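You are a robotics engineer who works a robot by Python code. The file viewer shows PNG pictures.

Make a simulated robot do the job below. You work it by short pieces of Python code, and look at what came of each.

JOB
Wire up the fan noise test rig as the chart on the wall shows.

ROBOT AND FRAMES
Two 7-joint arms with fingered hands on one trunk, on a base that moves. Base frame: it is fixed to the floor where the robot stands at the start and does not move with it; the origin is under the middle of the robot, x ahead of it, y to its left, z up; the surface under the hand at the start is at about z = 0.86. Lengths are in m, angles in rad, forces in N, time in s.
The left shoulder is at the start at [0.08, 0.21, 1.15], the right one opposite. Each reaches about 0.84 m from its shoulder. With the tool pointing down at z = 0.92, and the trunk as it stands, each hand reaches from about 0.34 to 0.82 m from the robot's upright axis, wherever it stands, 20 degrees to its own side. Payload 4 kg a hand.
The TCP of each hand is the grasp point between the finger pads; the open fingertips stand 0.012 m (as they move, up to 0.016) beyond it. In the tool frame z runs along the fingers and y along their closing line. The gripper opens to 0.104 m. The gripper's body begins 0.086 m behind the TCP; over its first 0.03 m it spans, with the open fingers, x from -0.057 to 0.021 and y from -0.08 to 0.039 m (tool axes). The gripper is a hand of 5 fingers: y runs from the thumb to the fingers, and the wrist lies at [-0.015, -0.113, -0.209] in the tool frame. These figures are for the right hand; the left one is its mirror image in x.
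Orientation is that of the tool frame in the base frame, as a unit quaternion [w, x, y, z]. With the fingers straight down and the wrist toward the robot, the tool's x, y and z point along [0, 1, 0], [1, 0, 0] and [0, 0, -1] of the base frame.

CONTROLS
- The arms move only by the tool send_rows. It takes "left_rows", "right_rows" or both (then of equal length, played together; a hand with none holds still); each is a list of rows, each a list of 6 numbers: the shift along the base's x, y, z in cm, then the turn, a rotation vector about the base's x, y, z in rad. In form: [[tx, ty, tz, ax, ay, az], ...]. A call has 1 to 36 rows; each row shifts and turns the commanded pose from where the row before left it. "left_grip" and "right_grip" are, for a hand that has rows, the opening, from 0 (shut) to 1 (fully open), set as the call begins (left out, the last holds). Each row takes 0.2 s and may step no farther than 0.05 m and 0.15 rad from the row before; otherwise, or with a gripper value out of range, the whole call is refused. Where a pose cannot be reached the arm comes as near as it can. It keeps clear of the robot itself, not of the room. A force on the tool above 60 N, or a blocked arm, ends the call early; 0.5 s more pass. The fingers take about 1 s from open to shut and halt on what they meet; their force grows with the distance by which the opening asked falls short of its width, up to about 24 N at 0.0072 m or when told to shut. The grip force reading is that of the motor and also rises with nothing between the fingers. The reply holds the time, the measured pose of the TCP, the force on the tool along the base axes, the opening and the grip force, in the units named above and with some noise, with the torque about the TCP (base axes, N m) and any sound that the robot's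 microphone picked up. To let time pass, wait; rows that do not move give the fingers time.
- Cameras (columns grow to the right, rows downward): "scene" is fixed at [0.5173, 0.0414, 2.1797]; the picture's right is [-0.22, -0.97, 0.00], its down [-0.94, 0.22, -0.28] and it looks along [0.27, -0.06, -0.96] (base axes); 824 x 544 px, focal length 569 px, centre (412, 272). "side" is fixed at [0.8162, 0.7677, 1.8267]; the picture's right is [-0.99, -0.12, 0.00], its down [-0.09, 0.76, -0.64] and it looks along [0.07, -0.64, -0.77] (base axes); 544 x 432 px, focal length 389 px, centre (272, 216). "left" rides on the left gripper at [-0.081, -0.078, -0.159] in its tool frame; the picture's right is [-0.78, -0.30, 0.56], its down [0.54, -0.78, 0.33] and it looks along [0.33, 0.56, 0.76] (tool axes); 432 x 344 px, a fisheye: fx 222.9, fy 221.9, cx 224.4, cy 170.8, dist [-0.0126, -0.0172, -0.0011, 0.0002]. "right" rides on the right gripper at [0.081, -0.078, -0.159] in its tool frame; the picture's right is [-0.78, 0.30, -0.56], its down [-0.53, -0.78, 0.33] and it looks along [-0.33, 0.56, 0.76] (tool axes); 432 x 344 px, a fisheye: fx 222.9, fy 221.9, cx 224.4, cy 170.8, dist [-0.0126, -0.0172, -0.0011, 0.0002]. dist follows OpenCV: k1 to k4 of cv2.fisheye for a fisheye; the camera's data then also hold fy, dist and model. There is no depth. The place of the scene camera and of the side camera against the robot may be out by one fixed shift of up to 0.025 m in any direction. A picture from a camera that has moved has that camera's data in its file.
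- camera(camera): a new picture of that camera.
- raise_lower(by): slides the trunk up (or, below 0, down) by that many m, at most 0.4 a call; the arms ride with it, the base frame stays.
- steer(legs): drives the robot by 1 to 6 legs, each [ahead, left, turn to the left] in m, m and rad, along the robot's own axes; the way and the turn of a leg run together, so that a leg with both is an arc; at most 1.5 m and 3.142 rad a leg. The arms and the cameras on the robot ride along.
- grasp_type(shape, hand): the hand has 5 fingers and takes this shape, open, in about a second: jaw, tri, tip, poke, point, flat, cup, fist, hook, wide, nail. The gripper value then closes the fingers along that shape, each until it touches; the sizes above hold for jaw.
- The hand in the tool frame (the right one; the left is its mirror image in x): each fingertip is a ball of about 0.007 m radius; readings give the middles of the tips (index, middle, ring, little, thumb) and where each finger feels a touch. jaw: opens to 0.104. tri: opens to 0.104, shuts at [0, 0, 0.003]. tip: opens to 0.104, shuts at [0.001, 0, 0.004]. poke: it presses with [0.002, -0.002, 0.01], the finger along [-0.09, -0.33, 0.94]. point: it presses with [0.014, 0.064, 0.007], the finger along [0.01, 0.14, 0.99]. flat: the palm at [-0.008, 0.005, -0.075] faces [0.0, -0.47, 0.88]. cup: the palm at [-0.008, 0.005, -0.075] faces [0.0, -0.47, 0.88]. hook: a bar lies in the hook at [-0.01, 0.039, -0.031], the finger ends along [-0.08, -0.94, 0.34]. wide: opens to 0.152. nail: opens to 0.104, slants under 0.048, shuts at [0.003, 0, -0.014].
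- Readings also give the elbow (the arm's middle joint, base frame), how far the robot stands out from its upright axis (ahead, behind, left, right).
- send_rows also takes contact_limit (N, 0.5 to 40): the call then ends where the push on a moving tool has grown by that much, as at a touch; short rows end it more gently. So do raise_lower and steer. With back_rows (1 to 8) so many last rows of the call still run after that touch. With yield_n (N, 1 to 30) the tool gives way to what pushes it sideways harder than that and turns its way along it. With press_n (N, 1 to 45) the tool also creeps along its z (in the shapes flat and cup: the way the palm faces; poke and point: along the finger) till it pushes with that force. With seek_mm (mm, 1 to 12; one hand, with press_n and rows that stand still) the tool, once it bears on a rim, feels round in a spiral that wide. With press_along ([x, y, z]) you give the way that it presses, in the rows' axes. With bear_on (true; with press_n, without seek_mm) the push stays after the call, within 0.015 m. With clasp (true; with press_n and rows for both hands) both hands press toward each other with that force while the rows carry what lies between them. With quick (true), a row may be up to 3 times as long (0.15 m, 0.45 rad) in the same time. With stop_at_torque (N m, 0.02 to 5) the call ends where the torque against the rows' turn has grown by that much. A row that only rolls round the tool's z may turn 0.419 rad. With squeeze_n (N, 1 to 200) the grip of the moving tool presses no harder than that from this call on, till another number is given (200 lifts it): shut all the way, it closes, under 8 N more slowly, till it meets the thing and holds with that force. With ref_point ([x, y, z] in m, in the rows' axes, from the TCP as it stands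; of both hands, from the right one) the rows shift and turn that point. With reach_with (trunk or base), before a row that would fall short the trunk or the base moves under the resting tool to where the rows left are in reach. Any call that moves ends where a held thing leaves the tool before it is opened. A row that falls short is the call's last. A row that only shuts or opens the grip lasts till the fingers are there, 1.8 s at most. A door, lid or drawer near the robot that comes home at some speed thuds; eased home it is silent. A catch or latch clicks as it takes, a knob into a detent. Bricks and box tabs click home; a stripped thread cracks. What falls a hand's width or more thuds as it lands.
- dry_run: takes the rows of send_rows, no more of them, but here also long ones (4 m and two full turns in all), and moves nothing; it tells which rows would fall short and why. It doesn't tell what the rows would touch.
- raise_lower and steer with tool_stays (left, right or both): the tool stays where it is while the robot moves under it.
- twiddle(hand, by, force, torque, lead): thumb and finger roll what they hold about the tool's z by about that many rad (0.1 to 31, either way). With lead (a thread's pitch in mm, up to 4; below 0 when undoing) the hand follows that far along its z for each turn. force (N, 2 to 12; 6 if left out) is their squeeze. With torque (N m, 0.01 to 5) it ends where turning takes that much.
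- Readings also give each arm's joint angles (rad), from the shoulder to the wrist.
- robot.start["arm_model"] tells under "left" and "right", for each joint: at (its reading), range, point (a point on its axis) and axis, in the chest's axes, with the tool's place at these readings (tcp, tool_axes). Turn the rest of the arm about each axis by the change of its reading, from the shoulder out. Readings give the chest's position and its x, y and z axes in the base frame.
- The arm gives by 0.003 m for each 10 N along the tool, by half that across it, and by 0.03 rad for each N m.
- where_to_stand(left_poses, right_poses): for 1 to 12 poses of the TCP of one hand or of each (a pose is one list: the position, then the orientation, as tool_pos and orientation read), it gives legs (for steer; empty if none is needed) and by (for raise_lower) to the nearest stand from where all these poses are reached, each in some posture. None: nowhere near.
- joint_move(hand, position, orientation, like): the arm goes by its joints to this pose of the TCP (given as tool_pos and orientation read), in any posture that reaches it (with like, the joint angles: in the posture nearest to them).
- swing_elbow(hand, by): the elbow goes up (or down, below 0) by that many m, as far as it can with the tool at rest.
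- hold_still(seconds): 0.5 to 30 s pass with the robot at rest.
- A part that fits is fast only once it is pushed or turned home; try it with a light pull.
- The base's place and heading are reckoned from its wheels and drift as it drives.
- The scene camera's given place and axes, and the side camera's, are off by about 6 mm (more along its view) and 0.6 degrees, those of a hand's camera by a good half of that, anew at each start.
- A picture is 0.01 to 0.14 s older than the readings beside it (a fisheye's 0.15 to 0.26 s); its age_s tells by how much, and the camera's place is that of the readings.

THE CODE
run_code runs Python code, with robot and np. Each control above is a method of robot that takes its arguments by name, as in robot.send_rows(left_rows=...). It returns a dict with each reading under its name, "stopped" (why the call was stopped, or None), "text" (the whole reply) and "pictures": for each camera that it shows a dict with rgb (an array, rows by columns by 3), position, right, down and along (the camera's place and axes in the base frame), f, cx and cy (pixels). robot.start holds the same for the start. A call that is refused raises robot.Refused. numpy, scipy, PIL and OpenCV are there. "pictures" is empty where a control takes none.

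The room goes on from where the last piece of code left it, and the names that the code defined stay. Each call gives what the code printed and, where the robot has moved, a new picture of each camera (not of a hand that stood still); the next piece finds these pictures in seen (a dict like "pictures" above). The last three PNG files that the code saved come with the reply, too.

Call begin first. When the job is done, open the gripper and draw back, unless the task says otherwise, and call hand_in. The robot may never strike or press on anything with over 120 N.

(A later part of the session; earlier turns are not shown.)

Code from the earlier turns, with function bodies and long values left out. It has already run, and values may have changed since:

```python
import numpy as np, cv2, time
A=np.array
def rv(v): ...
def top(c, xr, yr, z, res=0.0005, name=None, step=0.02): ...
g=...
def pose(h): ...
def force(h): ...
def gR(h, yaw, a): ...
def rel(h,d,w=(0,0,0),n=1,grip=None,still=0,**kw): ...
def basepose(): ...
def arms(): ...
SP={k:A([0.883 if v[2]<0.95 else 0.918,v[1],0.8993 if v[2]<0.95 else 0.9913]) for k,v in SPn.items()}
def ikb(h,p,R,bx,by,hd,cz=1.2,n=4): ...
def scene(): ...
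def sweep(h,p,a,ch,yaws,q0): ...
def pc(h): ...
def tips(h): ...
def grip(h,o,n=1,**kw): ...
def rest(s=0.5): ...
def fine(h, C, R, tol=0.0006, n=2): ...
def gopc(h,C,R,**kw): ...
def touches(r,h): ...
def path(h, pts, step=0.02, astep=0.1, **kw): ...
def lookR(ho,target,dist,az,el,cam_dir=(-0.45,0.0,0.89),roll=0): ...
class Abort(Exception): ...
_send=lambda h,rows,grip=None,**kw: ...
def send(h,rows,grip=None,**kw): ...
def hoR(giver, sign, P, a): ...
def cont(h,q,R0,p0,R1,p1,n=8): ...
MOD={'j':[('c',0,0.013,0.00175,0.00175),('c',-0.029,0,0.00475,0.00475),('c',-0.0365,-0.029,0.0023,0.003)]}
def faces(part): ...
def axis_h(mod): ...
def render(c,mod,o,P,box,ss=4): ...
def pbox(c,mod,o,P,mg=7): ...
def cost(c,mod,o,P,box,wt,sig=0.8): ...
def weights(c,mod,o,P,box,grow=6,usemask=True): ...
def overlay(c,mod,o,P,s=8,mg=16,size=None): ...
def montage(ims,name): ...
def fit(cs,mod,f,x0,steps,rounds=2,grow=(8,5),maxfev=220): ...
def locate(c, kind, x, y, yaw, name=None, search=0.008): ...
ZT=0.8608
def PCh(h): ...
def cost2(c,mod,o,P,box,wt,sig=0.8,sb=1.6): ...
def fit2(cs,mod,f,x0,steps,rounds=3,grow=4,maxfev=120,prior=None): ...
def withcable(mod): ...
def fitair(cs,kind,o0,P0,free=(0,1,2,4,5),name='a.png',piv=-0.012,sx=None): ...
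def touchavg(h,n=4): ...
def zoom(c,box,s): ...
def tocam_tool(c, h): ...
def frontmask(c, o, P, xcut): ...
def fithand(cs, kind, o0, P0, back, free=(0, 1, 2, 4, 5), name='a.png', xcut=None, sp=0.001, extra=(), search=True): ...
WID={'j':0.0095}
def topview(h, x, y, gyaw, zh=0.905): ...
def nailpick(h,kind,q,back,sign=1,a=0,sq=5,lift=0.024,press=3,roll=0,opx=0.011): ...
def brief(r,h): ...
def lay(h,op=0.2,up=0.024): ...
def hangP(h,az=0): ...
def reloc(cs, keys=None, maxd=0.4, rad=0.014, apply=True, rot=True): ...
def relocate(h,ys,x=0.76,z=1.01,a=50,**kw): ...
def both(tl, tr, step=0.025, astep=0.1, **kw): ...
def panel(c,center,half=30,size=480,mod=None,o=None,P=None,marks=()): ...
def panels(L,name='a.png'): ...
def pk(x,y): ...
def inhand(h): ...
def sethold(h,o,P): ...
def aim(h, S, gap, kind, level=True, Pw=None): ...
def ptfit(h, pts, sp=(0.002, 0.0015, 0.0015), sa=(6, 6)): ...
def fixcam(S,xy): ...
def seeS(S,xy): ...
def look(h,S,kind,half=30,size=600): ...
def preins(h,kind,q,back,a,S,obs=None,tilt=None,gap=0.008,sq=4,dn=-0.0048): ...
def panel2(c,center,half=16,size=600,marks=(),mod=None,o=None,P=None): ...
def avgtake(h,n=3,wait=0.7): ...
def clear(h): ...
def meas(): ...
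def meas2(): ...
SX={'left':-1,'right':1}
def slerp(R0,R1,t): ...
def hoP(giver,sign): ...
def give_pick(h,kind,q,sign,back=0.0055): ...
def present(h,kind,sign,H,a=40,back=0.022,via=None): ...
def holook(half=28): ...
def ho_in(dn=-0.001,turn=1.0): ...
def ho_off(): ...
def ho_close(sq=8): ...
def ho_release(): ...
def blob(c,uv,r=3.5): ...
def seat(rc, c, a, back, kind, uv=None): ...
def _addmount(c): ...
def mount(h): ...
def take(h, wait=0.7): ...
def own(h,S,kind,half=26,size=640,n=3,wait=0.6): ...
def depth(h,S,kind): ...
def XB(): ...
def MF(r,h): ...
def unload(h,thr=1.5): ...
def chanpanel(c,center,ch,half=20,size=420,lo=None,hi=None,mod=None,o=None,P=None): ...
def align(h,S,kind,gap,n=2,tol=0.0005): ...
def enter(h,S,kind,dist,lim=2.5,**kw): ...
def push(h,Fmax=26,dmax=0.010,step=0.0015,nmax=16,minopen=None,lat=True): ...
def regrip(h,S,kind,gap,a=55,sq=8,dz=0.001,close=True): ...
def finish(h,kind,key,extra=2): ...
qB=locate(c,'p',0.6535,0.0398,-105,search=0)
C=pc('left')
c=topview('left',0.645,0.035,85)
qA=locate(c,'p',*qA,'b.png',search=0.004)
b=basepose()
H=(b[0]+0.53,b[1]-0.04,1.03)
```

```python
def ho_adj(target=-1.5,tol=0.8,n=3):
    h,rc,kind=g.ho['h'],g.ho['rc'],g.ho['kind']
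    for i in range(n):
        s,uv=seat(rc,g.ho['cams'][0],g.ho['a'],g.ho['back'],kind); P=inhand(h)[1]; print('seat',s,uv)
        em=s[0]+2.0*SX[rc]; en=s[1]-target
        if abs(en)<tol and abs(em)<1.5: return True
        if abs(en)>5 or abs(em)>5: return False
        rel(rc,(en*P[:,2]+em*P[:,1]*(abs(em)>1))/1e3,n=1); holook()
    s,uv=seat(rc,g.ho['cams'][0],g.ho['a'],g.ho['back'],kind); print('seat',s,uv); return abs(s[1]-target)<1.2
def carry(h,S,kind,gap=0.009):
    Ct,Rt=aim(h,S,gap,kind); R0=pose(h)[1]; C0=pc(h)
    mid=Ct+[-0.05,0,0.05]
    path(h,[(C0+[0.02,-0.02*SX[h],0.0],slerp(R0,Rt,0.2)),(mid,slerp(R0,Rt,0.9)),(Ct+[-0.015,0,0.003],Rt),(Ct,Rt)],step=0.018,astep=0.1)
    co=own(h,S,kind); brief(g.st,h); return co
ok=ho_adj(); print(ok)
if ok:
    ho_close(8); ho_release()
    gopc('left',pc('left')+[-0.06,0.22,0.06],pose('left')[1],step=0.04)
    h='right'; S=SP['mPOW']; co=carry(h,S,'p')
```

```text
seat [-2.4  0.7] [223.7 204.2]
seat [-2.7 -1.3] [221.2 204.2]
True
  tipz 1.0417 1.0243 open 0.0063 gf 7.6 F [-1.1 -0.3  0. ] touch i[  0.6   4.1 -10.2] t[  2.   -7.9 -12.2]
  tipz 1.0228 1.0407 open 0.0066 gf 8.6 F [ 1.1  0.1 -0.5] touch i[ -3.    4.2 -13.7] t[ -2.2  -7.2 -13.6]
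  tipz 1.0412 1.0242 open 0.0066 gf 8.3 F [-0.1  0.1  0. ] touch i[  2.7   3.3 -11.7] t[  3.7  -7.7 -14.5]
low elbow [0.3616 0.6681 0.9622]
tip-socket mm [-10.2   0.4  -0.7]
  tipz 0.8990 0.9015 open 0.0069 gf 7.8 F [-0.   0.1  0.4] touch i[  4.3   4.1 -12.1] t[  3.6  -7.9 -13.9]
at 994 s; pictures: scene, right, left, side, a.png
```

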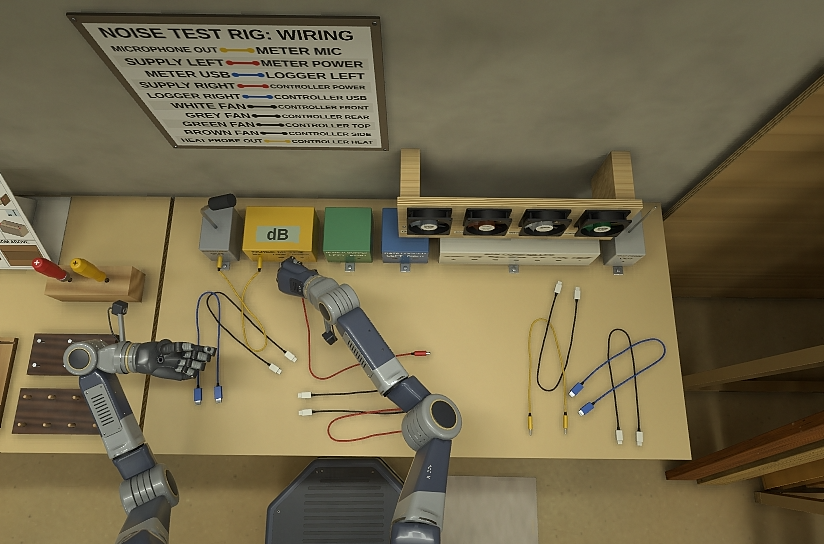

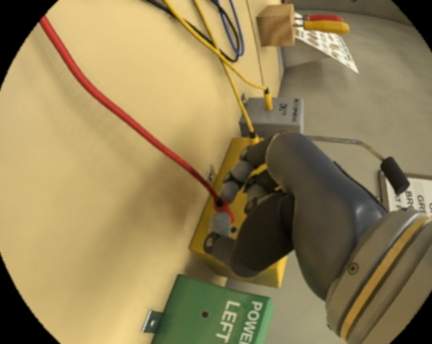

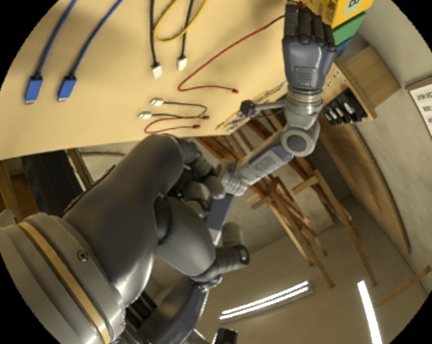

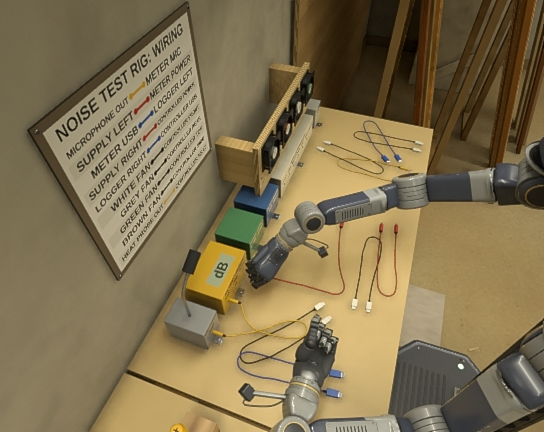

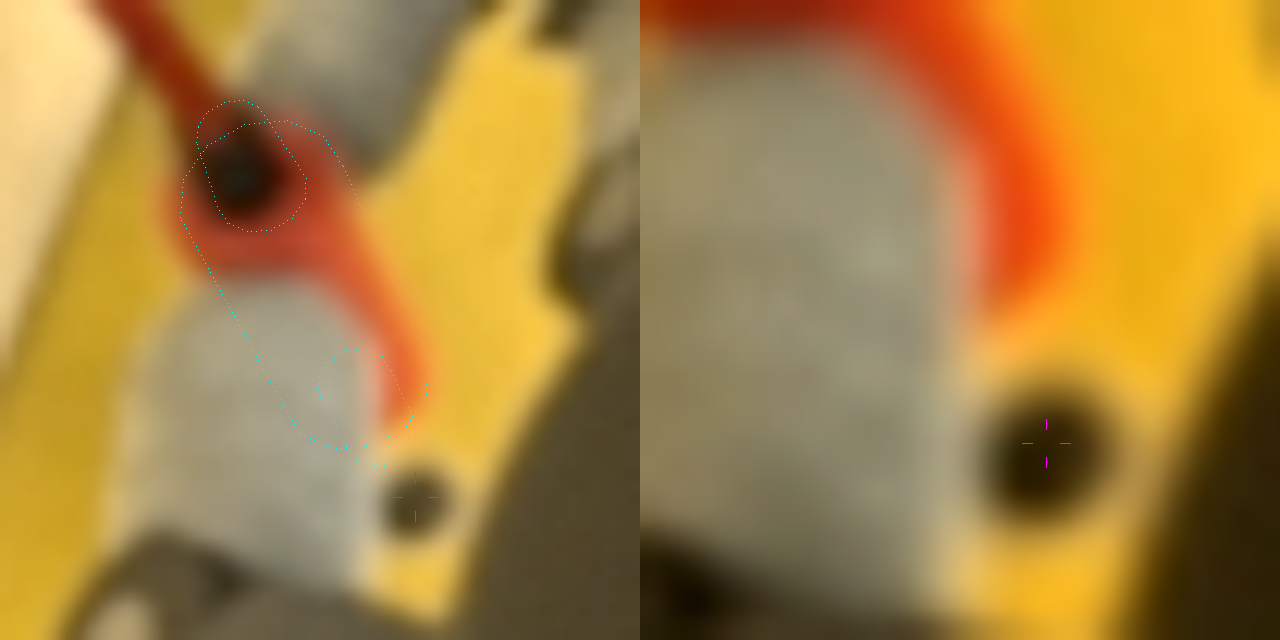

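```python
Sx=seeS(S,(415,505))
ptfit(h,[(-0.0285,(243,178)),(0,(362,372))])
grip(h,0,1,squeeze_n=18)
align(h,Sx,'p',0.004,n=3)
r=enter(h,Sx,'p',0.011); brief(r,h)
co=own(h,Sx,'p')
```

```text
socket seen off by [ 0.  -0.7  0.1]
pt fit shift [-0.5  0.2 -0.5] pitch,yaw [-2.6  1.3] res px [ 0.1  0.  -0.   0. ]
aligned [-4.1 -0.4 -0.4]
depth [ 0.8 -0.5  0.1] F [-1.6 -0.   0.2] touch
  tipz 0.8999 0.9012 open 0.0051 gf 17.9 F [-1.3 -1.   0.4] touch i[  3.    3.2 -11.5] t[  2.5  -7.6 -11.9]
tip-socket mm [ 0.8 -0.4  0.2]
at 1004 s; pictures: scene, right, side, a.png
```

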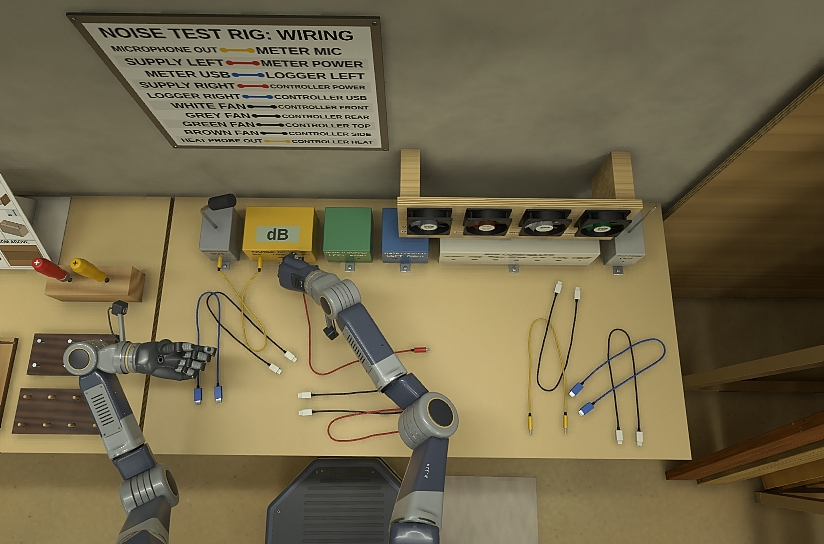

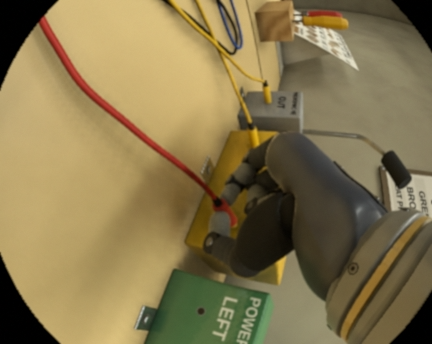

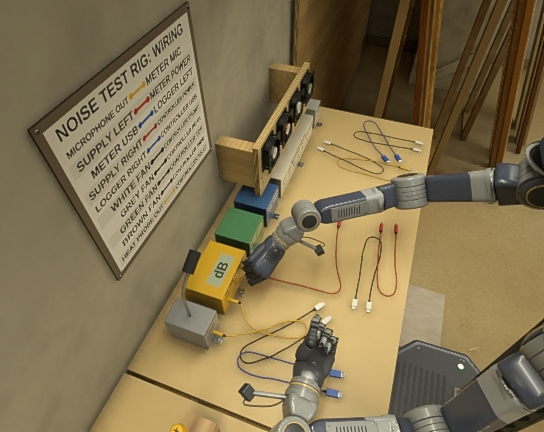

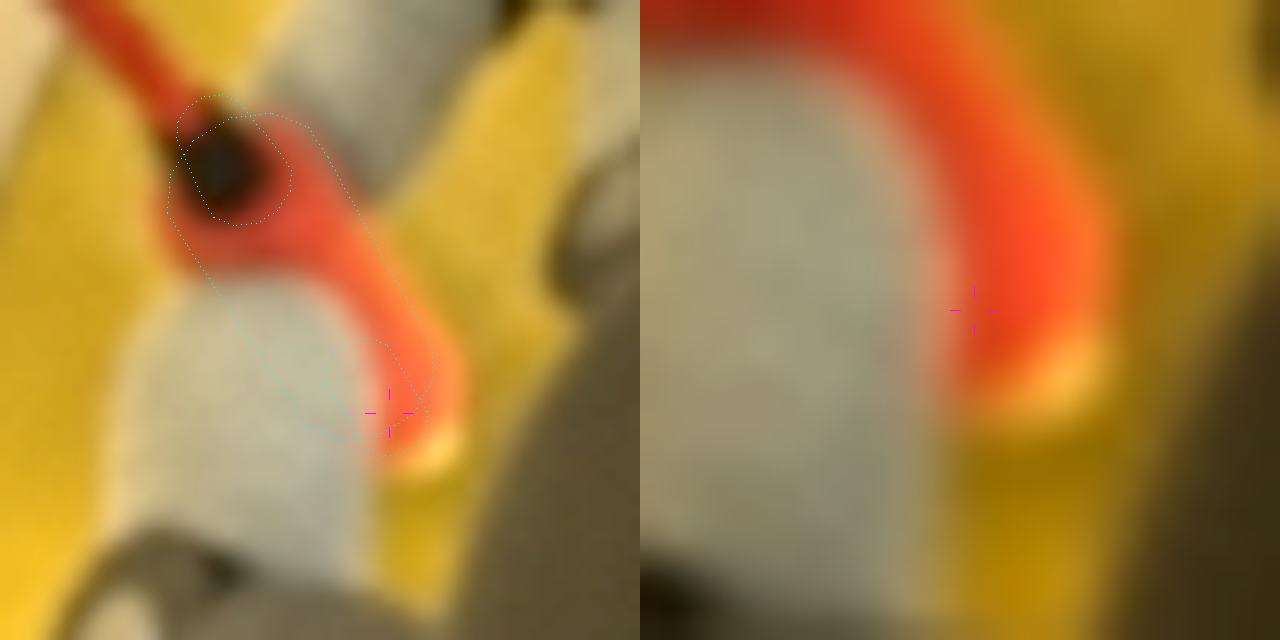

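```python
rel(h,[-0.011,0,0],n=3); co=own(h,Sx,'p'); brief(g.st,h)
```

```text
tip-socket mm [-10.2   0.3   1.3]
  tipz 0.9004 0.9034 open 0.0041 gf 17.8 F [0.4 0.4 0.2] touch i[  3.    4.  -13.1] t[  1.4  -7.9 -11.8]
at 1006 s; pictures: scene, right, side, a.png
```

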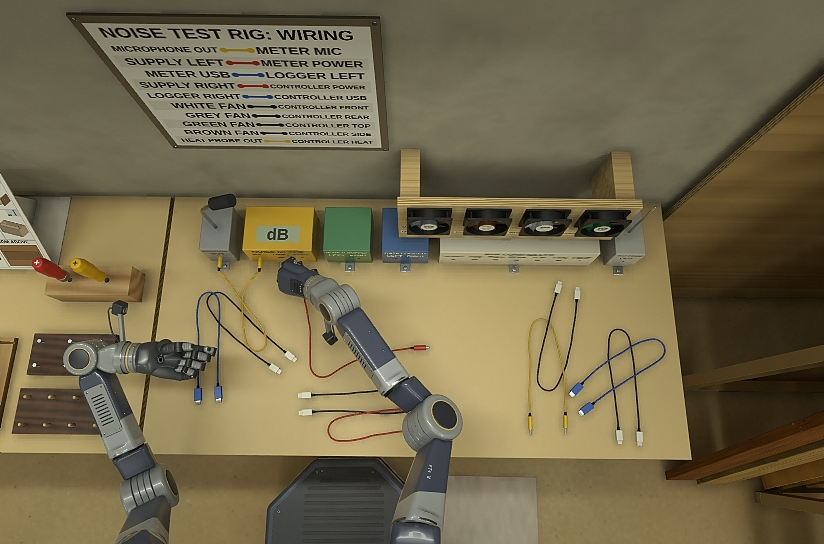

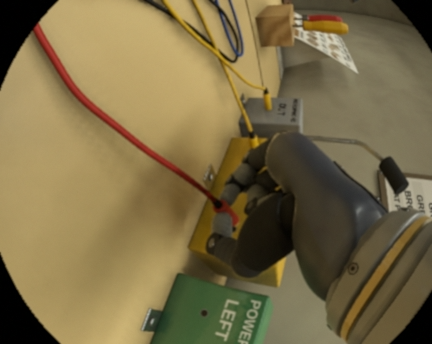

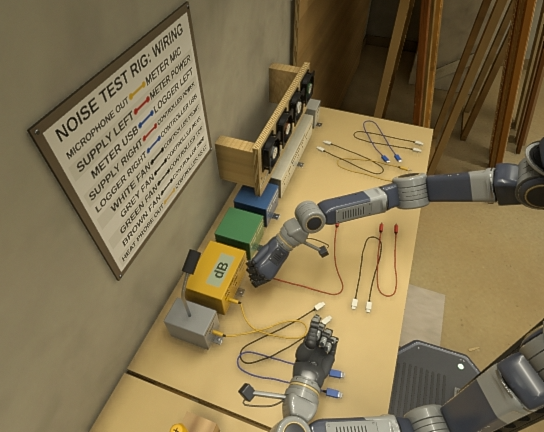

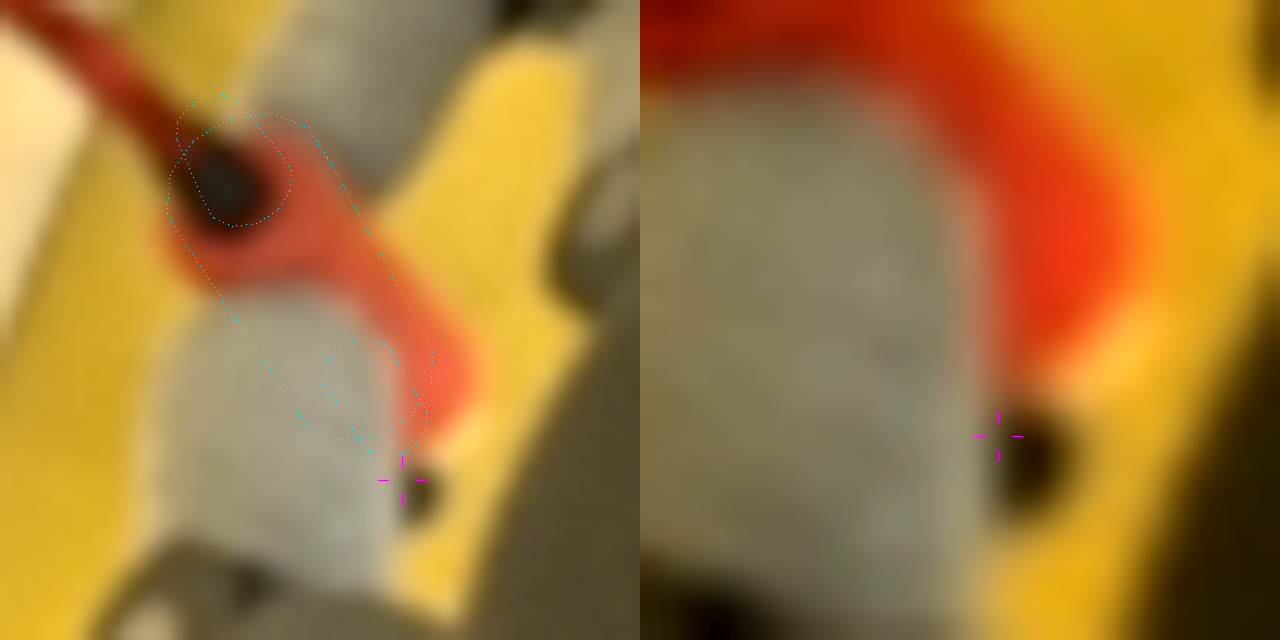

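```python
Sx=seeS(S,(412,492))
ptfit(h,[(-0.0285,(225,188)),(0,(415,390)),(0.009,(445,428))])
o,P=inhand(h); print(P[:,0])
w=np.cross(P[:,0],[1,0,0])*0.6; tipw=o+0.009*P[:,0]; p0,R0=pose(h)
rel(h,tipw+rv(w)@(p0-tipw)-p0+[0.004,0,0],w,n=2,still=1)
align(h,Sx,'p',0.004,n=2)
r=enter(h,Sx,'p',0.011); brief(r,h)
co=own(h,Sx,'p')
```

```text
socket seen off by [ 0.  -1.4  1.2]
pt fit shift [ 0.4 -0.6  0.3] pitch,yaw [-8.8  1.1] res px [ 0.3  0.1 -0.9 -0.6  0.6  0.5]
[0.9803 0.0469 0.192 ]
aligned [-3.9 -2.9  2.4]
depth [ 0.5 -1.8  1.9] F [-0.2  0.2 -0.2] touch
  tipz 0.9007 0.9041 open 0.0041 gf 18.3 F [-0.2  0.3  0.9] touch i[  3.    4.6 -12.9] t[  2.2  -7.5 -12.7]
tip-socket mm [ 0.4 -1.7  2.2]
at 1014 s; pictures: scene, right, side, a.png
```

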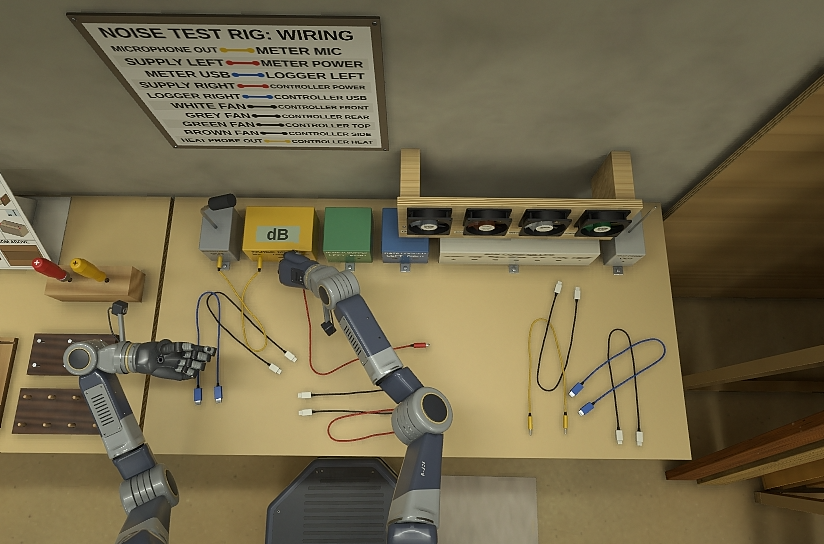

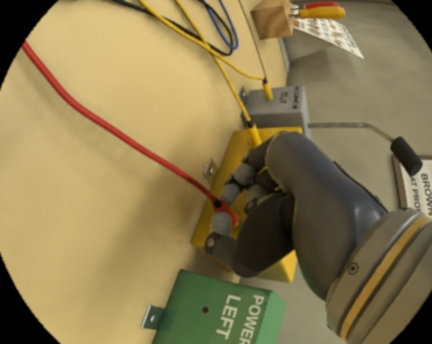

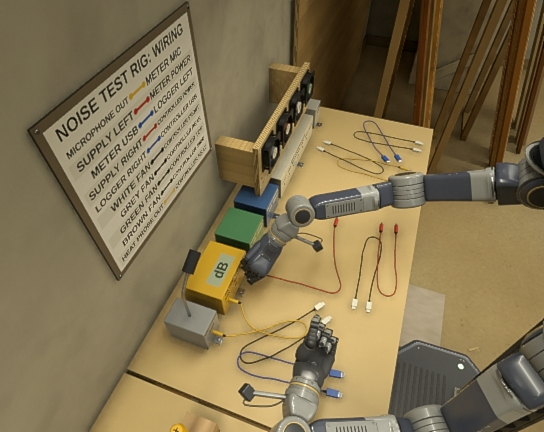

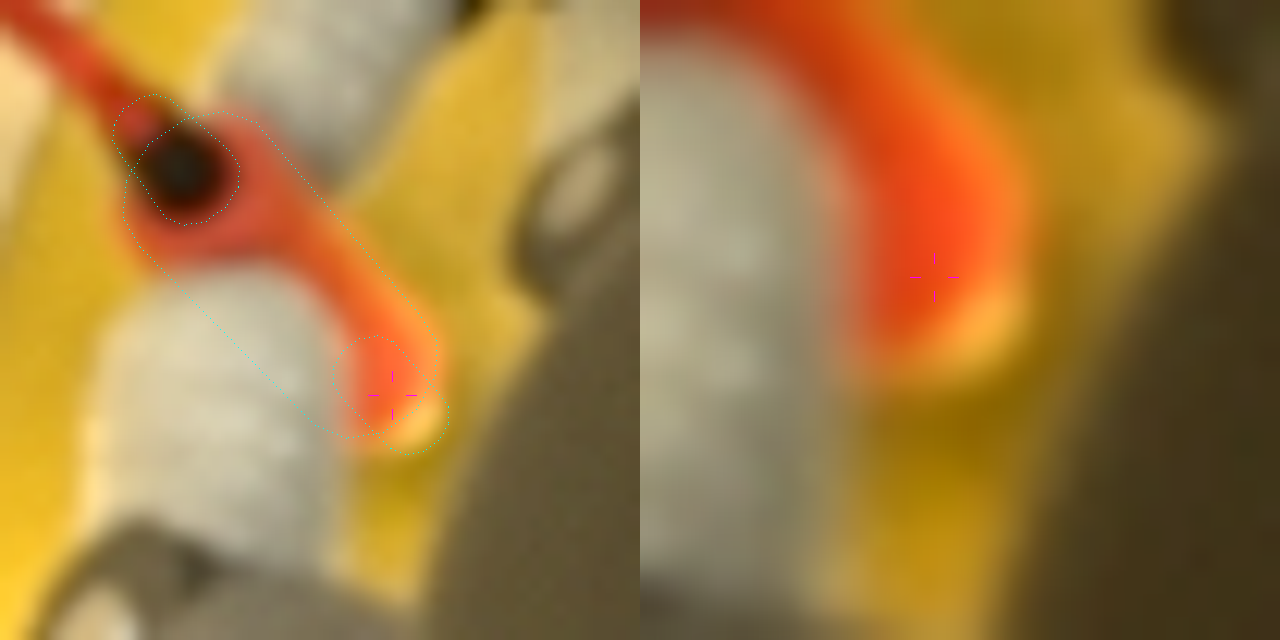

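```python
d=depth(h,Sx,'p')/1e3
rel(h,[-0.012,-d[1],-d[2]],n=3); rel(h,[0.002,0,0],n=1); co=own(h,Sx,'p'); brief(g.st,h)
```

```text
tip-socket mm [-8.9  0.4 -0.6]
  tipz 0.8982 0.9016 open 0.0040 gf 18.0 F [-0.5 -0.2 -0.8] touch i[  3.2   4.1 -13.4] t[  1.6  -7.8 -11.6]
at 1017 s; pictures: scene, right, side, a.png
```

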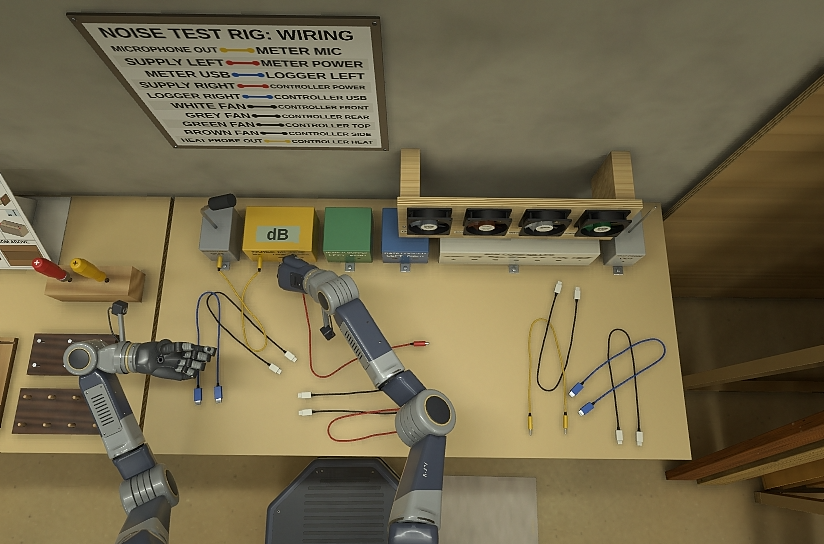

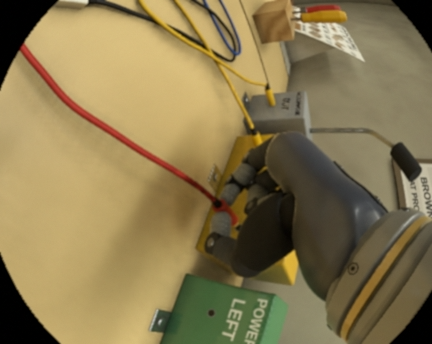

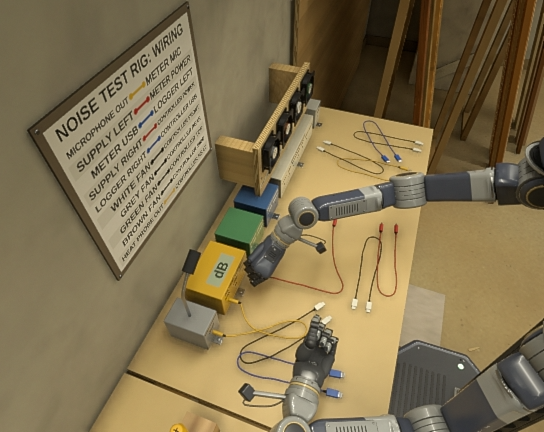

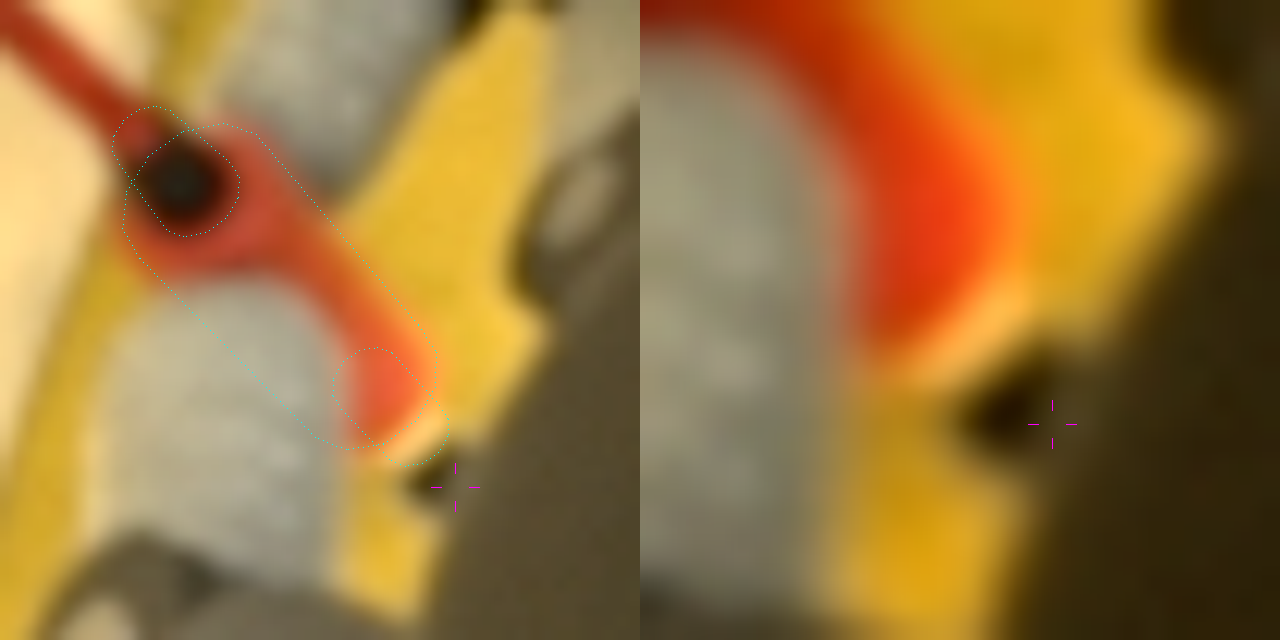

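```python
def shot(h,S,kind,dist,lim=2.5,pre=0.003,off=(0,0)):
    d=depth(h,S,kind)/1e3; print('offset',d*1e3)
    rel(h,[-d[0]-pre,-d[1]+off[0],-d[2]+off[1]],n=2,still=1)
    return enter(h,S,kind,pre+dist,lim)
Sx=seeS(S,(439,476))
r=shot(h,Sx,'p',0.008,lim=3); brief(r,h)
co=own(h,Sx,'p')
```

```text
socket seen off by [ 0.  -0.7 -0.4]
offset [-8.9 -0.4  1. ]
depth [ 1.3 -0.7  1. ] F [-1.4 -0.2  0.4] touch
  tipz 0.8990 0.9004 open 0.0045 gf 18.2 F [-1.2  0.1  0.5] touch i[  3.3   2.9 -12.6] l[-47.7  10.1 -40.9] t[  1.7  -8.5 -12.8]
tip-socket mm [ 1.3 -0.7  1. ]
at 1020 s; pictures: scene, right, side, a.png
```

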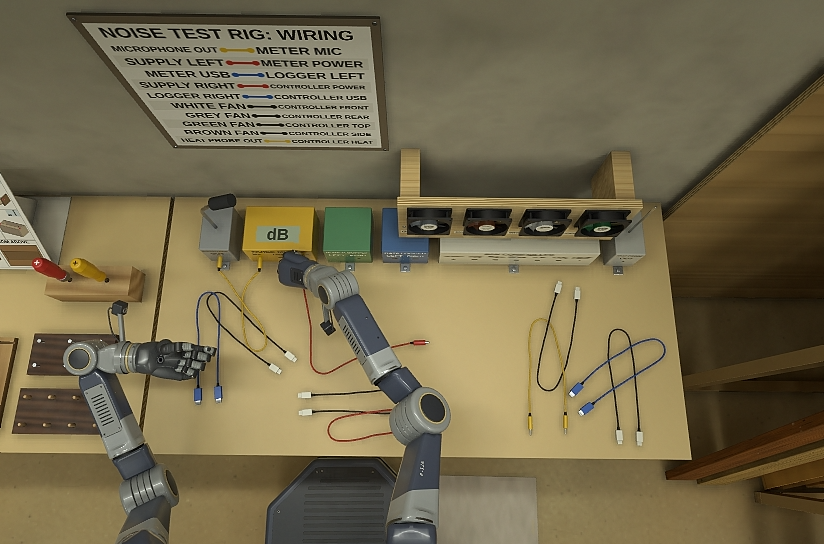

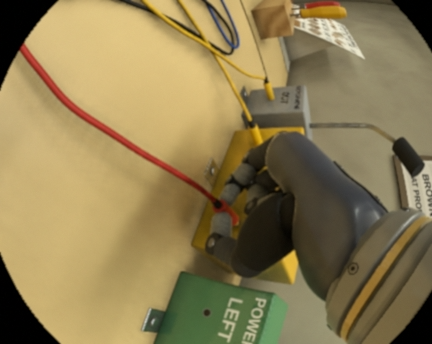

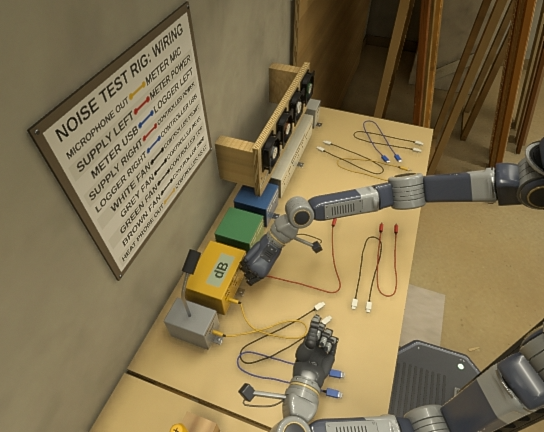

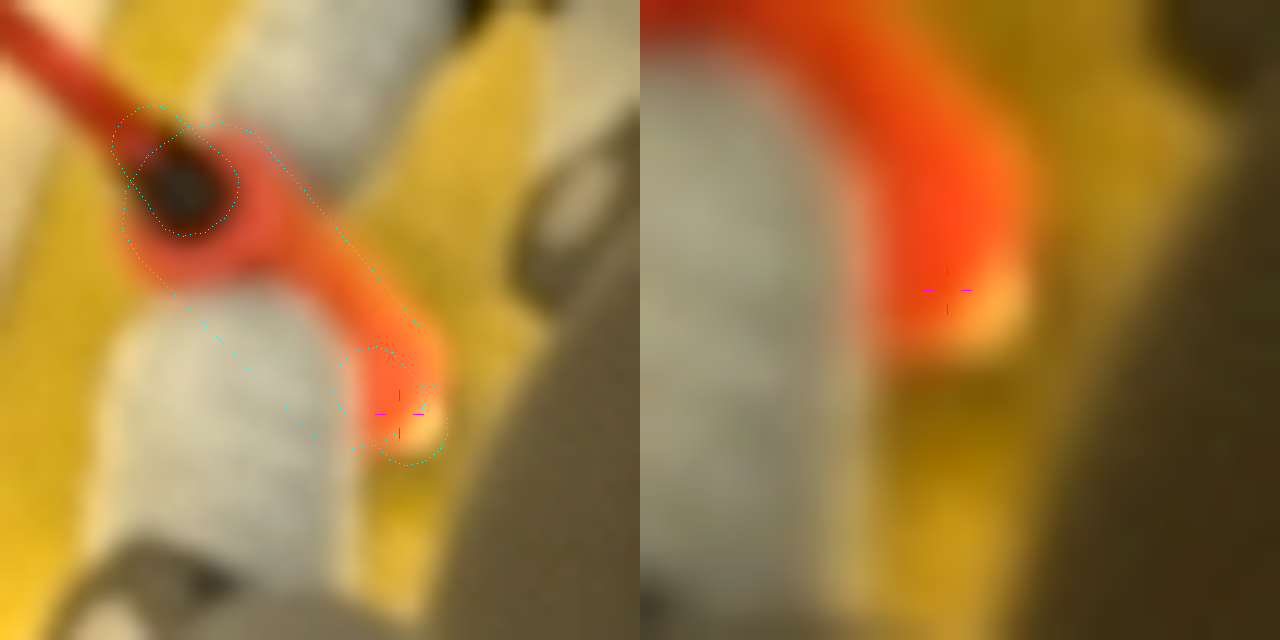

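```python
def turn_about(h,X,w,extra=(0,0,0),n=2,still=1,**kw):
    p0=pose(h)[0]; return rel(h,X+rv(w)@(p0-X)-p0+A(extra),w,n=n,still=still,**kw)
def tipw(h,kind):
    o,P=inhand(h); return o+MOD[kind][0][2]*P[:,0]
def tilt(h): z=pose(h)[1][:,2]; return np.degrees(np.arctan2(z[0],-z[2]))
print(tilt(h))
turn_about(h,tipw(h,'p'),[0,-np.radians(6),0],extra=(-0.001,0.0004,-0.0005),n=3)
print(tilt(h),depth(h,Sx,'p'))
r=enter(h,Sx,'p',0.007,lim=3); brief(r,h)
co=own(h,Sx,'p')
```

```text
33.390955153271186
39.13892657605013 [-0.9  0.8 -0.1]
depth [ 2.7 -0.2 -0.5] F [0.3 0.8 0.6] touch
  tipz 0.8945 0.8955 open 0.0051 gf 18.1 F [ 0.2  1.  -0.9] touch i[  2.7   3.7 -12.2] t[  2.5  -7.9 -12.8]
tip-socket mm [ 2.4 -0.3 -0.7]
at 1024 s; pictures: scene, right, side, a.png
```

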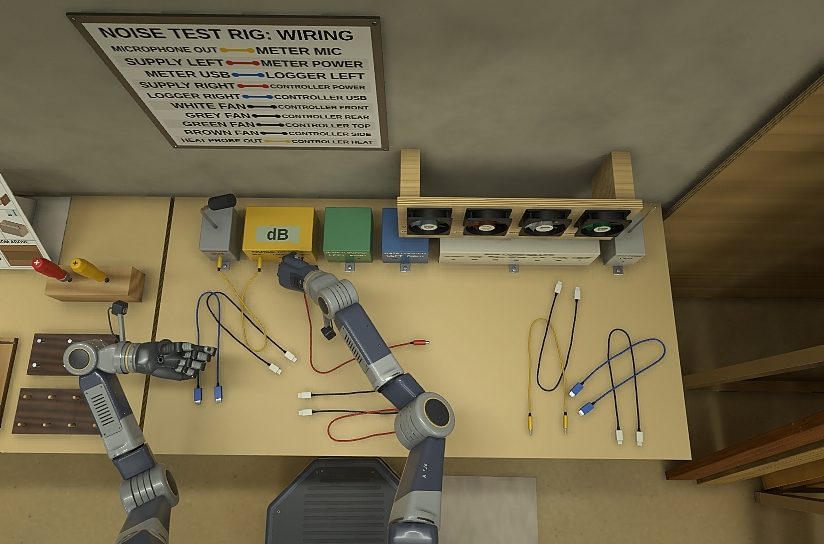

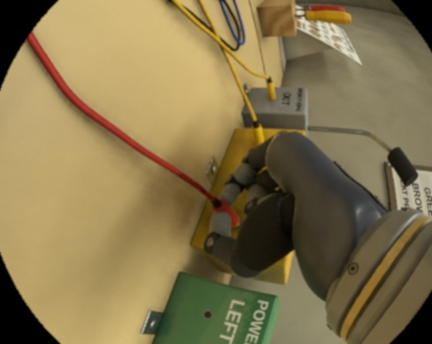

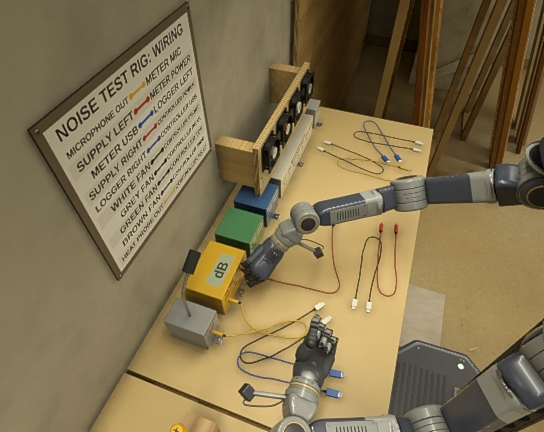

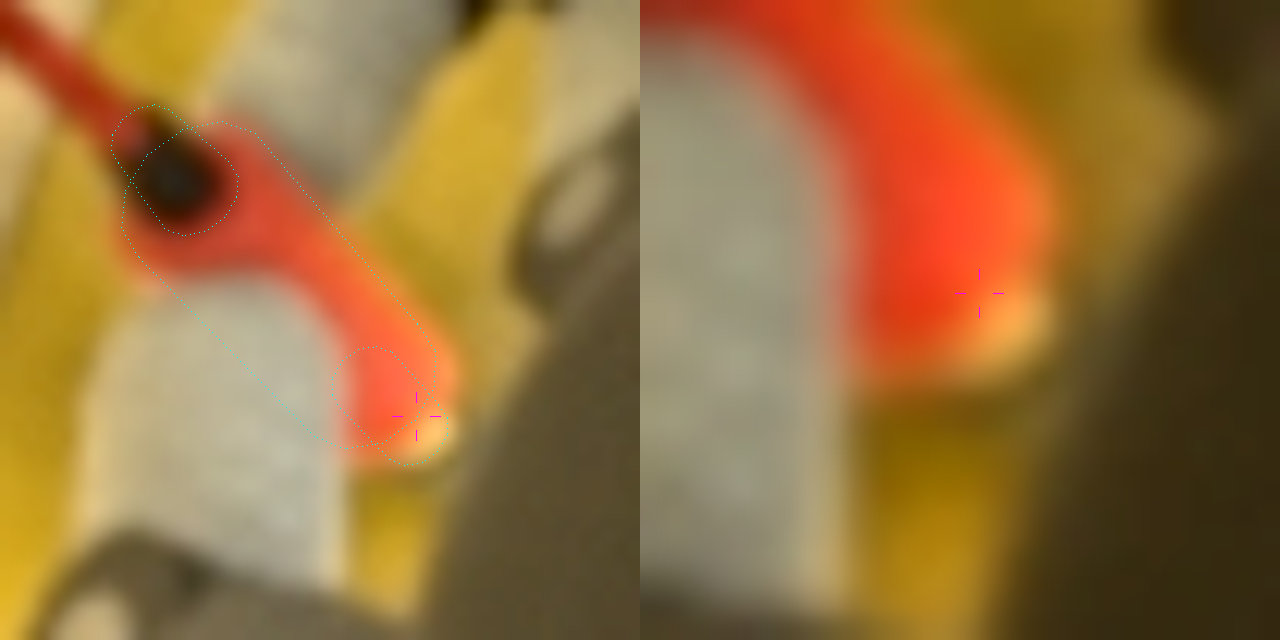

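```python
def level(h,dz,dy=0,F=2.5,n=6,still=3):
    p0=pc(h); r=rel(h,[0,dy,dz],n=n,still=still,press_n=F,press_along=XB()); print('level moved',((pc(h)-p0)*1e3).round(1),'F',force(h).round(1),r['stopped']); return r
print((pc(h)-Sx)*1e3)
r=level(h,0.0055); print((pc(h)-Sx)*1e3); brief(r,h)
co=own(h,Sx,'p')
```

```text
[-27.2444   1.4959  -3.44  ]
level moved [-0.2 -0.1  5. ] F [-2.8  1.9 -0.1] None
[-27.4149   1.3512   1.56  ]
  tipz 0.8996 0.9003 open 0.0049 gf 18.2 F [-2.8  1.9 -0.1] touch i[  1.8   3.8 -10.4] t[  2.7  -8.1 -12.1]
tip-socket mm [ 3.5 -1.8  4.2]
at 1027 s; pictures: scene, right, side, a.png
```

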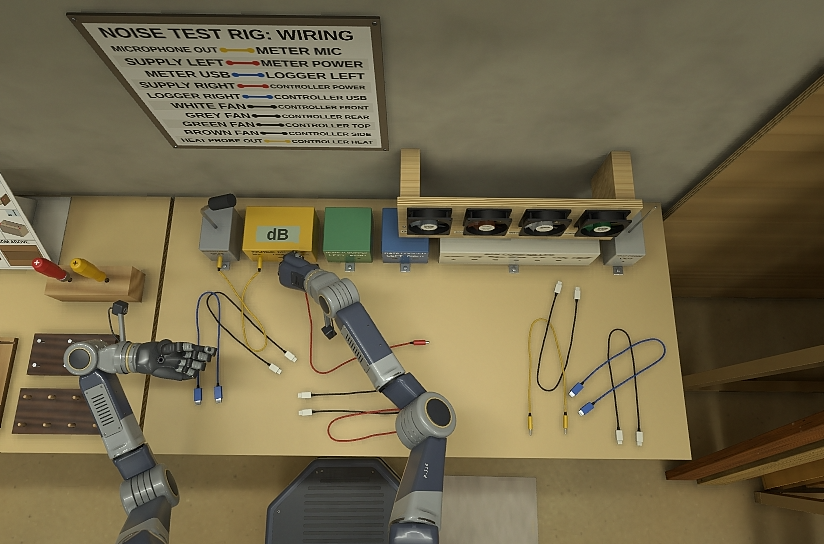

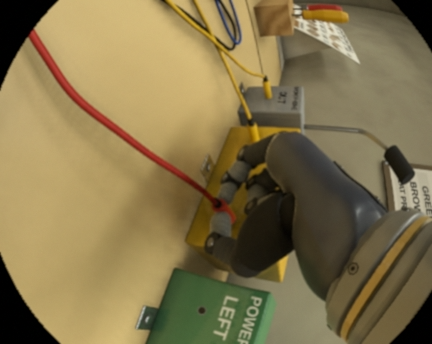

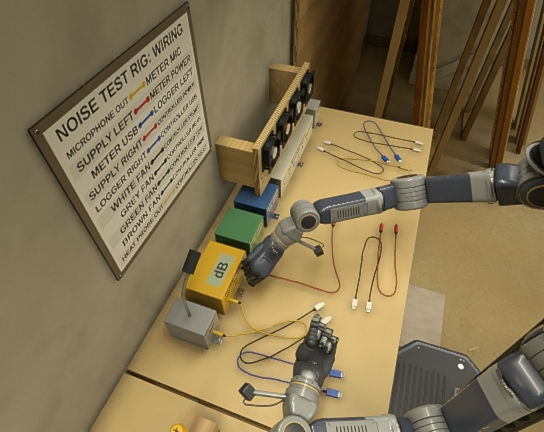

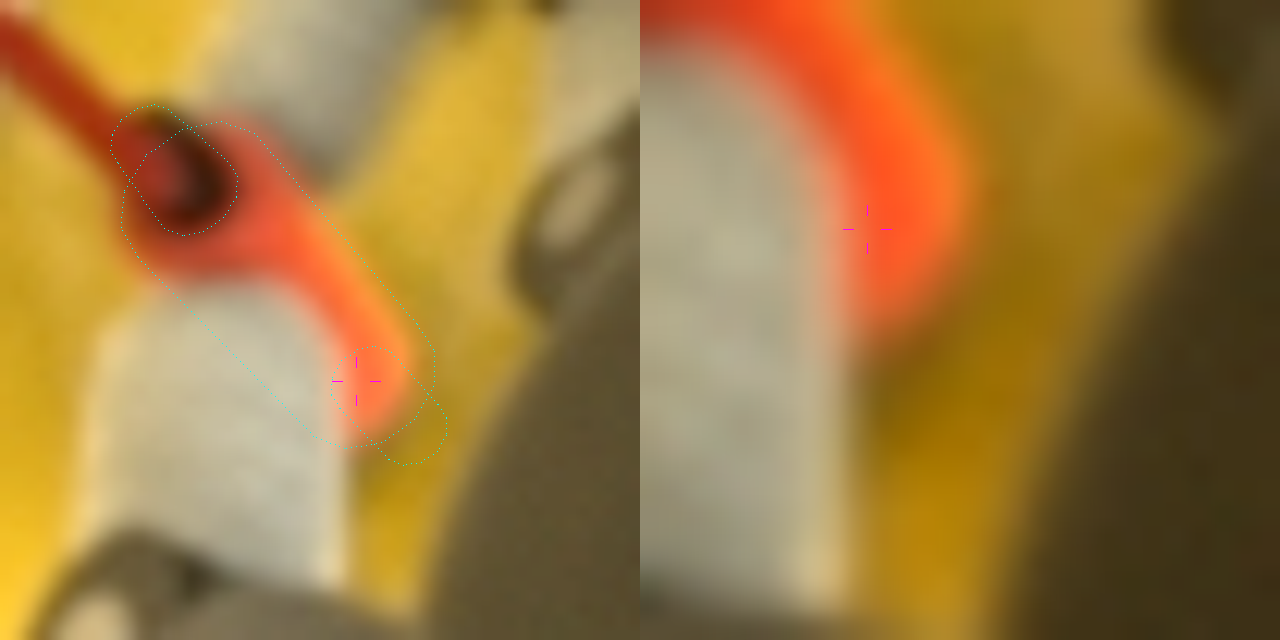

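```python
rel(h,[0,0.001,0],still=1)
ok=push(h,Fmax=17,dmax=0.008,step=0.0015,nmax=10,minopen=0.002)
print(ok,(pc(h)-Sx)*1e3); brief(g.st,h)
co=own(h,Sx,'p')
```

```text
0 adv [-1.3  2.5 -0.3] F [-5.  -2.  -0.4] open 0.0046 gf 18.2 it
1 adv [-0.8  2.5  0. ] F [-5.9  0.1 -0.4] open 0.0046 gf 18.6 it
2 adv [1.5 2.  0.4] F [-7.1 -0.7  0. ] open 0.0048 gf 18.2 it
3 adv [ 2.1  3.2 -0.6] F [-9.4 -0.1 -0.2] open 0.0044 gf 18.0 it
4 adv [ 2.8  3.  -1. ] F [-10.4   0.1   0.2] open 0.0045 gf 18.7 it
5 adv [ 3.2  3.2 -1.1] F [-12.5  -0.3   0. ] open 0.0049 gf 18.5 it
['heard: snap']
6 adv [6.4 3.4 1.4] F [-12.2   0.1   0.8] open 0.0048 gf 18.3 ilt
True [-18.8078   3.4326   3.617 ]
  tipz 0.9011 0.9013 open 0.0048 gf 18.3 F [-11.2  -1.4   0.2] touch i[  3.    4.5 -11.7] l[-39.5   5.7 -43.1] t[  3.2  -7.9 -11. ]
tip-socket mm [10.9  1.8  6.5]
at 1034 s; pictures: scene, right, side, a.png
```

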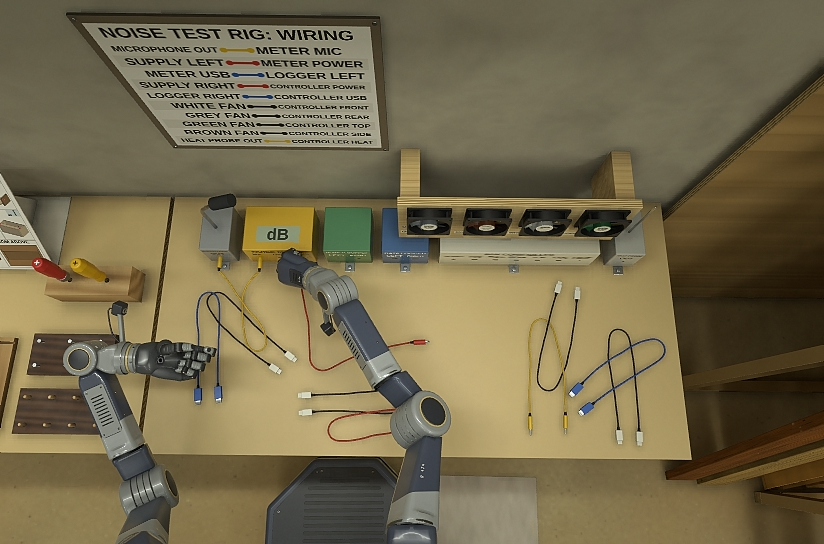

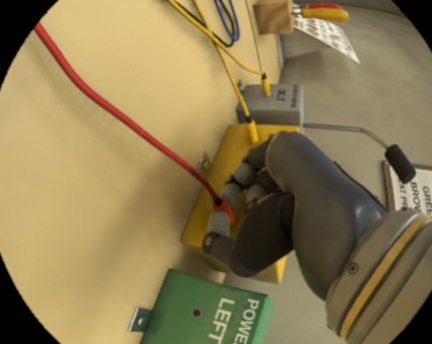

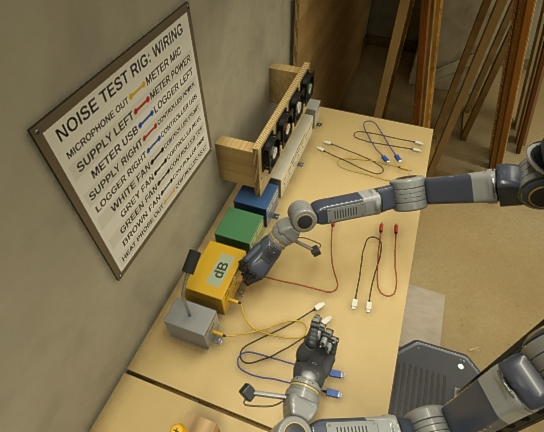

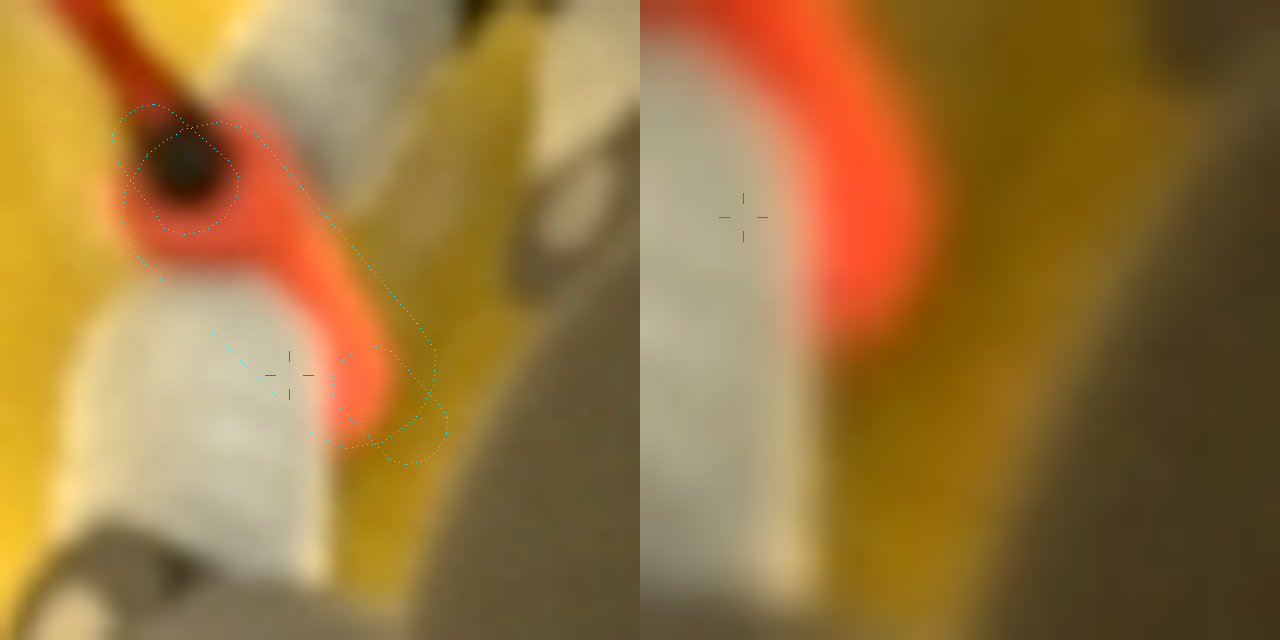

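```python
unload(h); turn_about(h,pc(h),[0,-np.radians(9),0],extra=(0,0,-0.001),n=3); print(tilt(h))
push(h,Fmax=12,dmax=0.004,nmax=7); print((pc(h)-Sx)*1e3)
finish(h,'p','mPOW',extra=0)
def park(h):
    b=basepose(); s=SX[h]; R0=pose(h)[1]; R1=gR(h,-40*s,20); C0=pc(h); C1=A([b[0]+0.42,b[1]-s*0.30,1.1])
    path(h,[(C0*0.7+C1*0.3+[0,0,0.02],slerp(R0,R1,0.3)),(C1,R1)],step=0.035,astep=0.13)
park('right'); 
R0=pose('left')[1]; R1=gR('left',70,0)
path('left',[((0.62,0.48,1.1),slerp(R0,R1,0.4)),((0.62,0.36,1.03),R1)],step=0.03,astep=0.13)
cs=scene(); top(cs,(0.42,0.95),(-0.1,0.75),ZT,0.001,'a.png',0.05)
```

```text
48.177965955513315
0 adv [0.2 0.1 0.2] F [-1.3 -1.9 -0.2] open 0.0041 gf 17.4 it
1 adv [ 1.1 -0.7  1.4] F [-4.8 -1.5  0.2] open 0.0044 gf 18.3 it
2 adv [ 1.6 -0.6  1.6] F [-7.1 -1.7 -0.1] open 0.0045 gf 17.6 it
3 adv [1.3 0.7 2.1] F [-7.8 -1.2  0.1] open 0.0052 gf 17.3 it
4 adv [1.7 0.9 2.1] F [-10.3  -1.4   0.7] open 0.0052 gf 17.5 it
5 adv [ 3.  -0.4  3. ] F [-12.9  -2.    1.5] open 0.0057 gf 18.4 it
[-18.1761   1.7727   3.6145]
at 1058 s; pictures: scene, right, left, side, a.png
```

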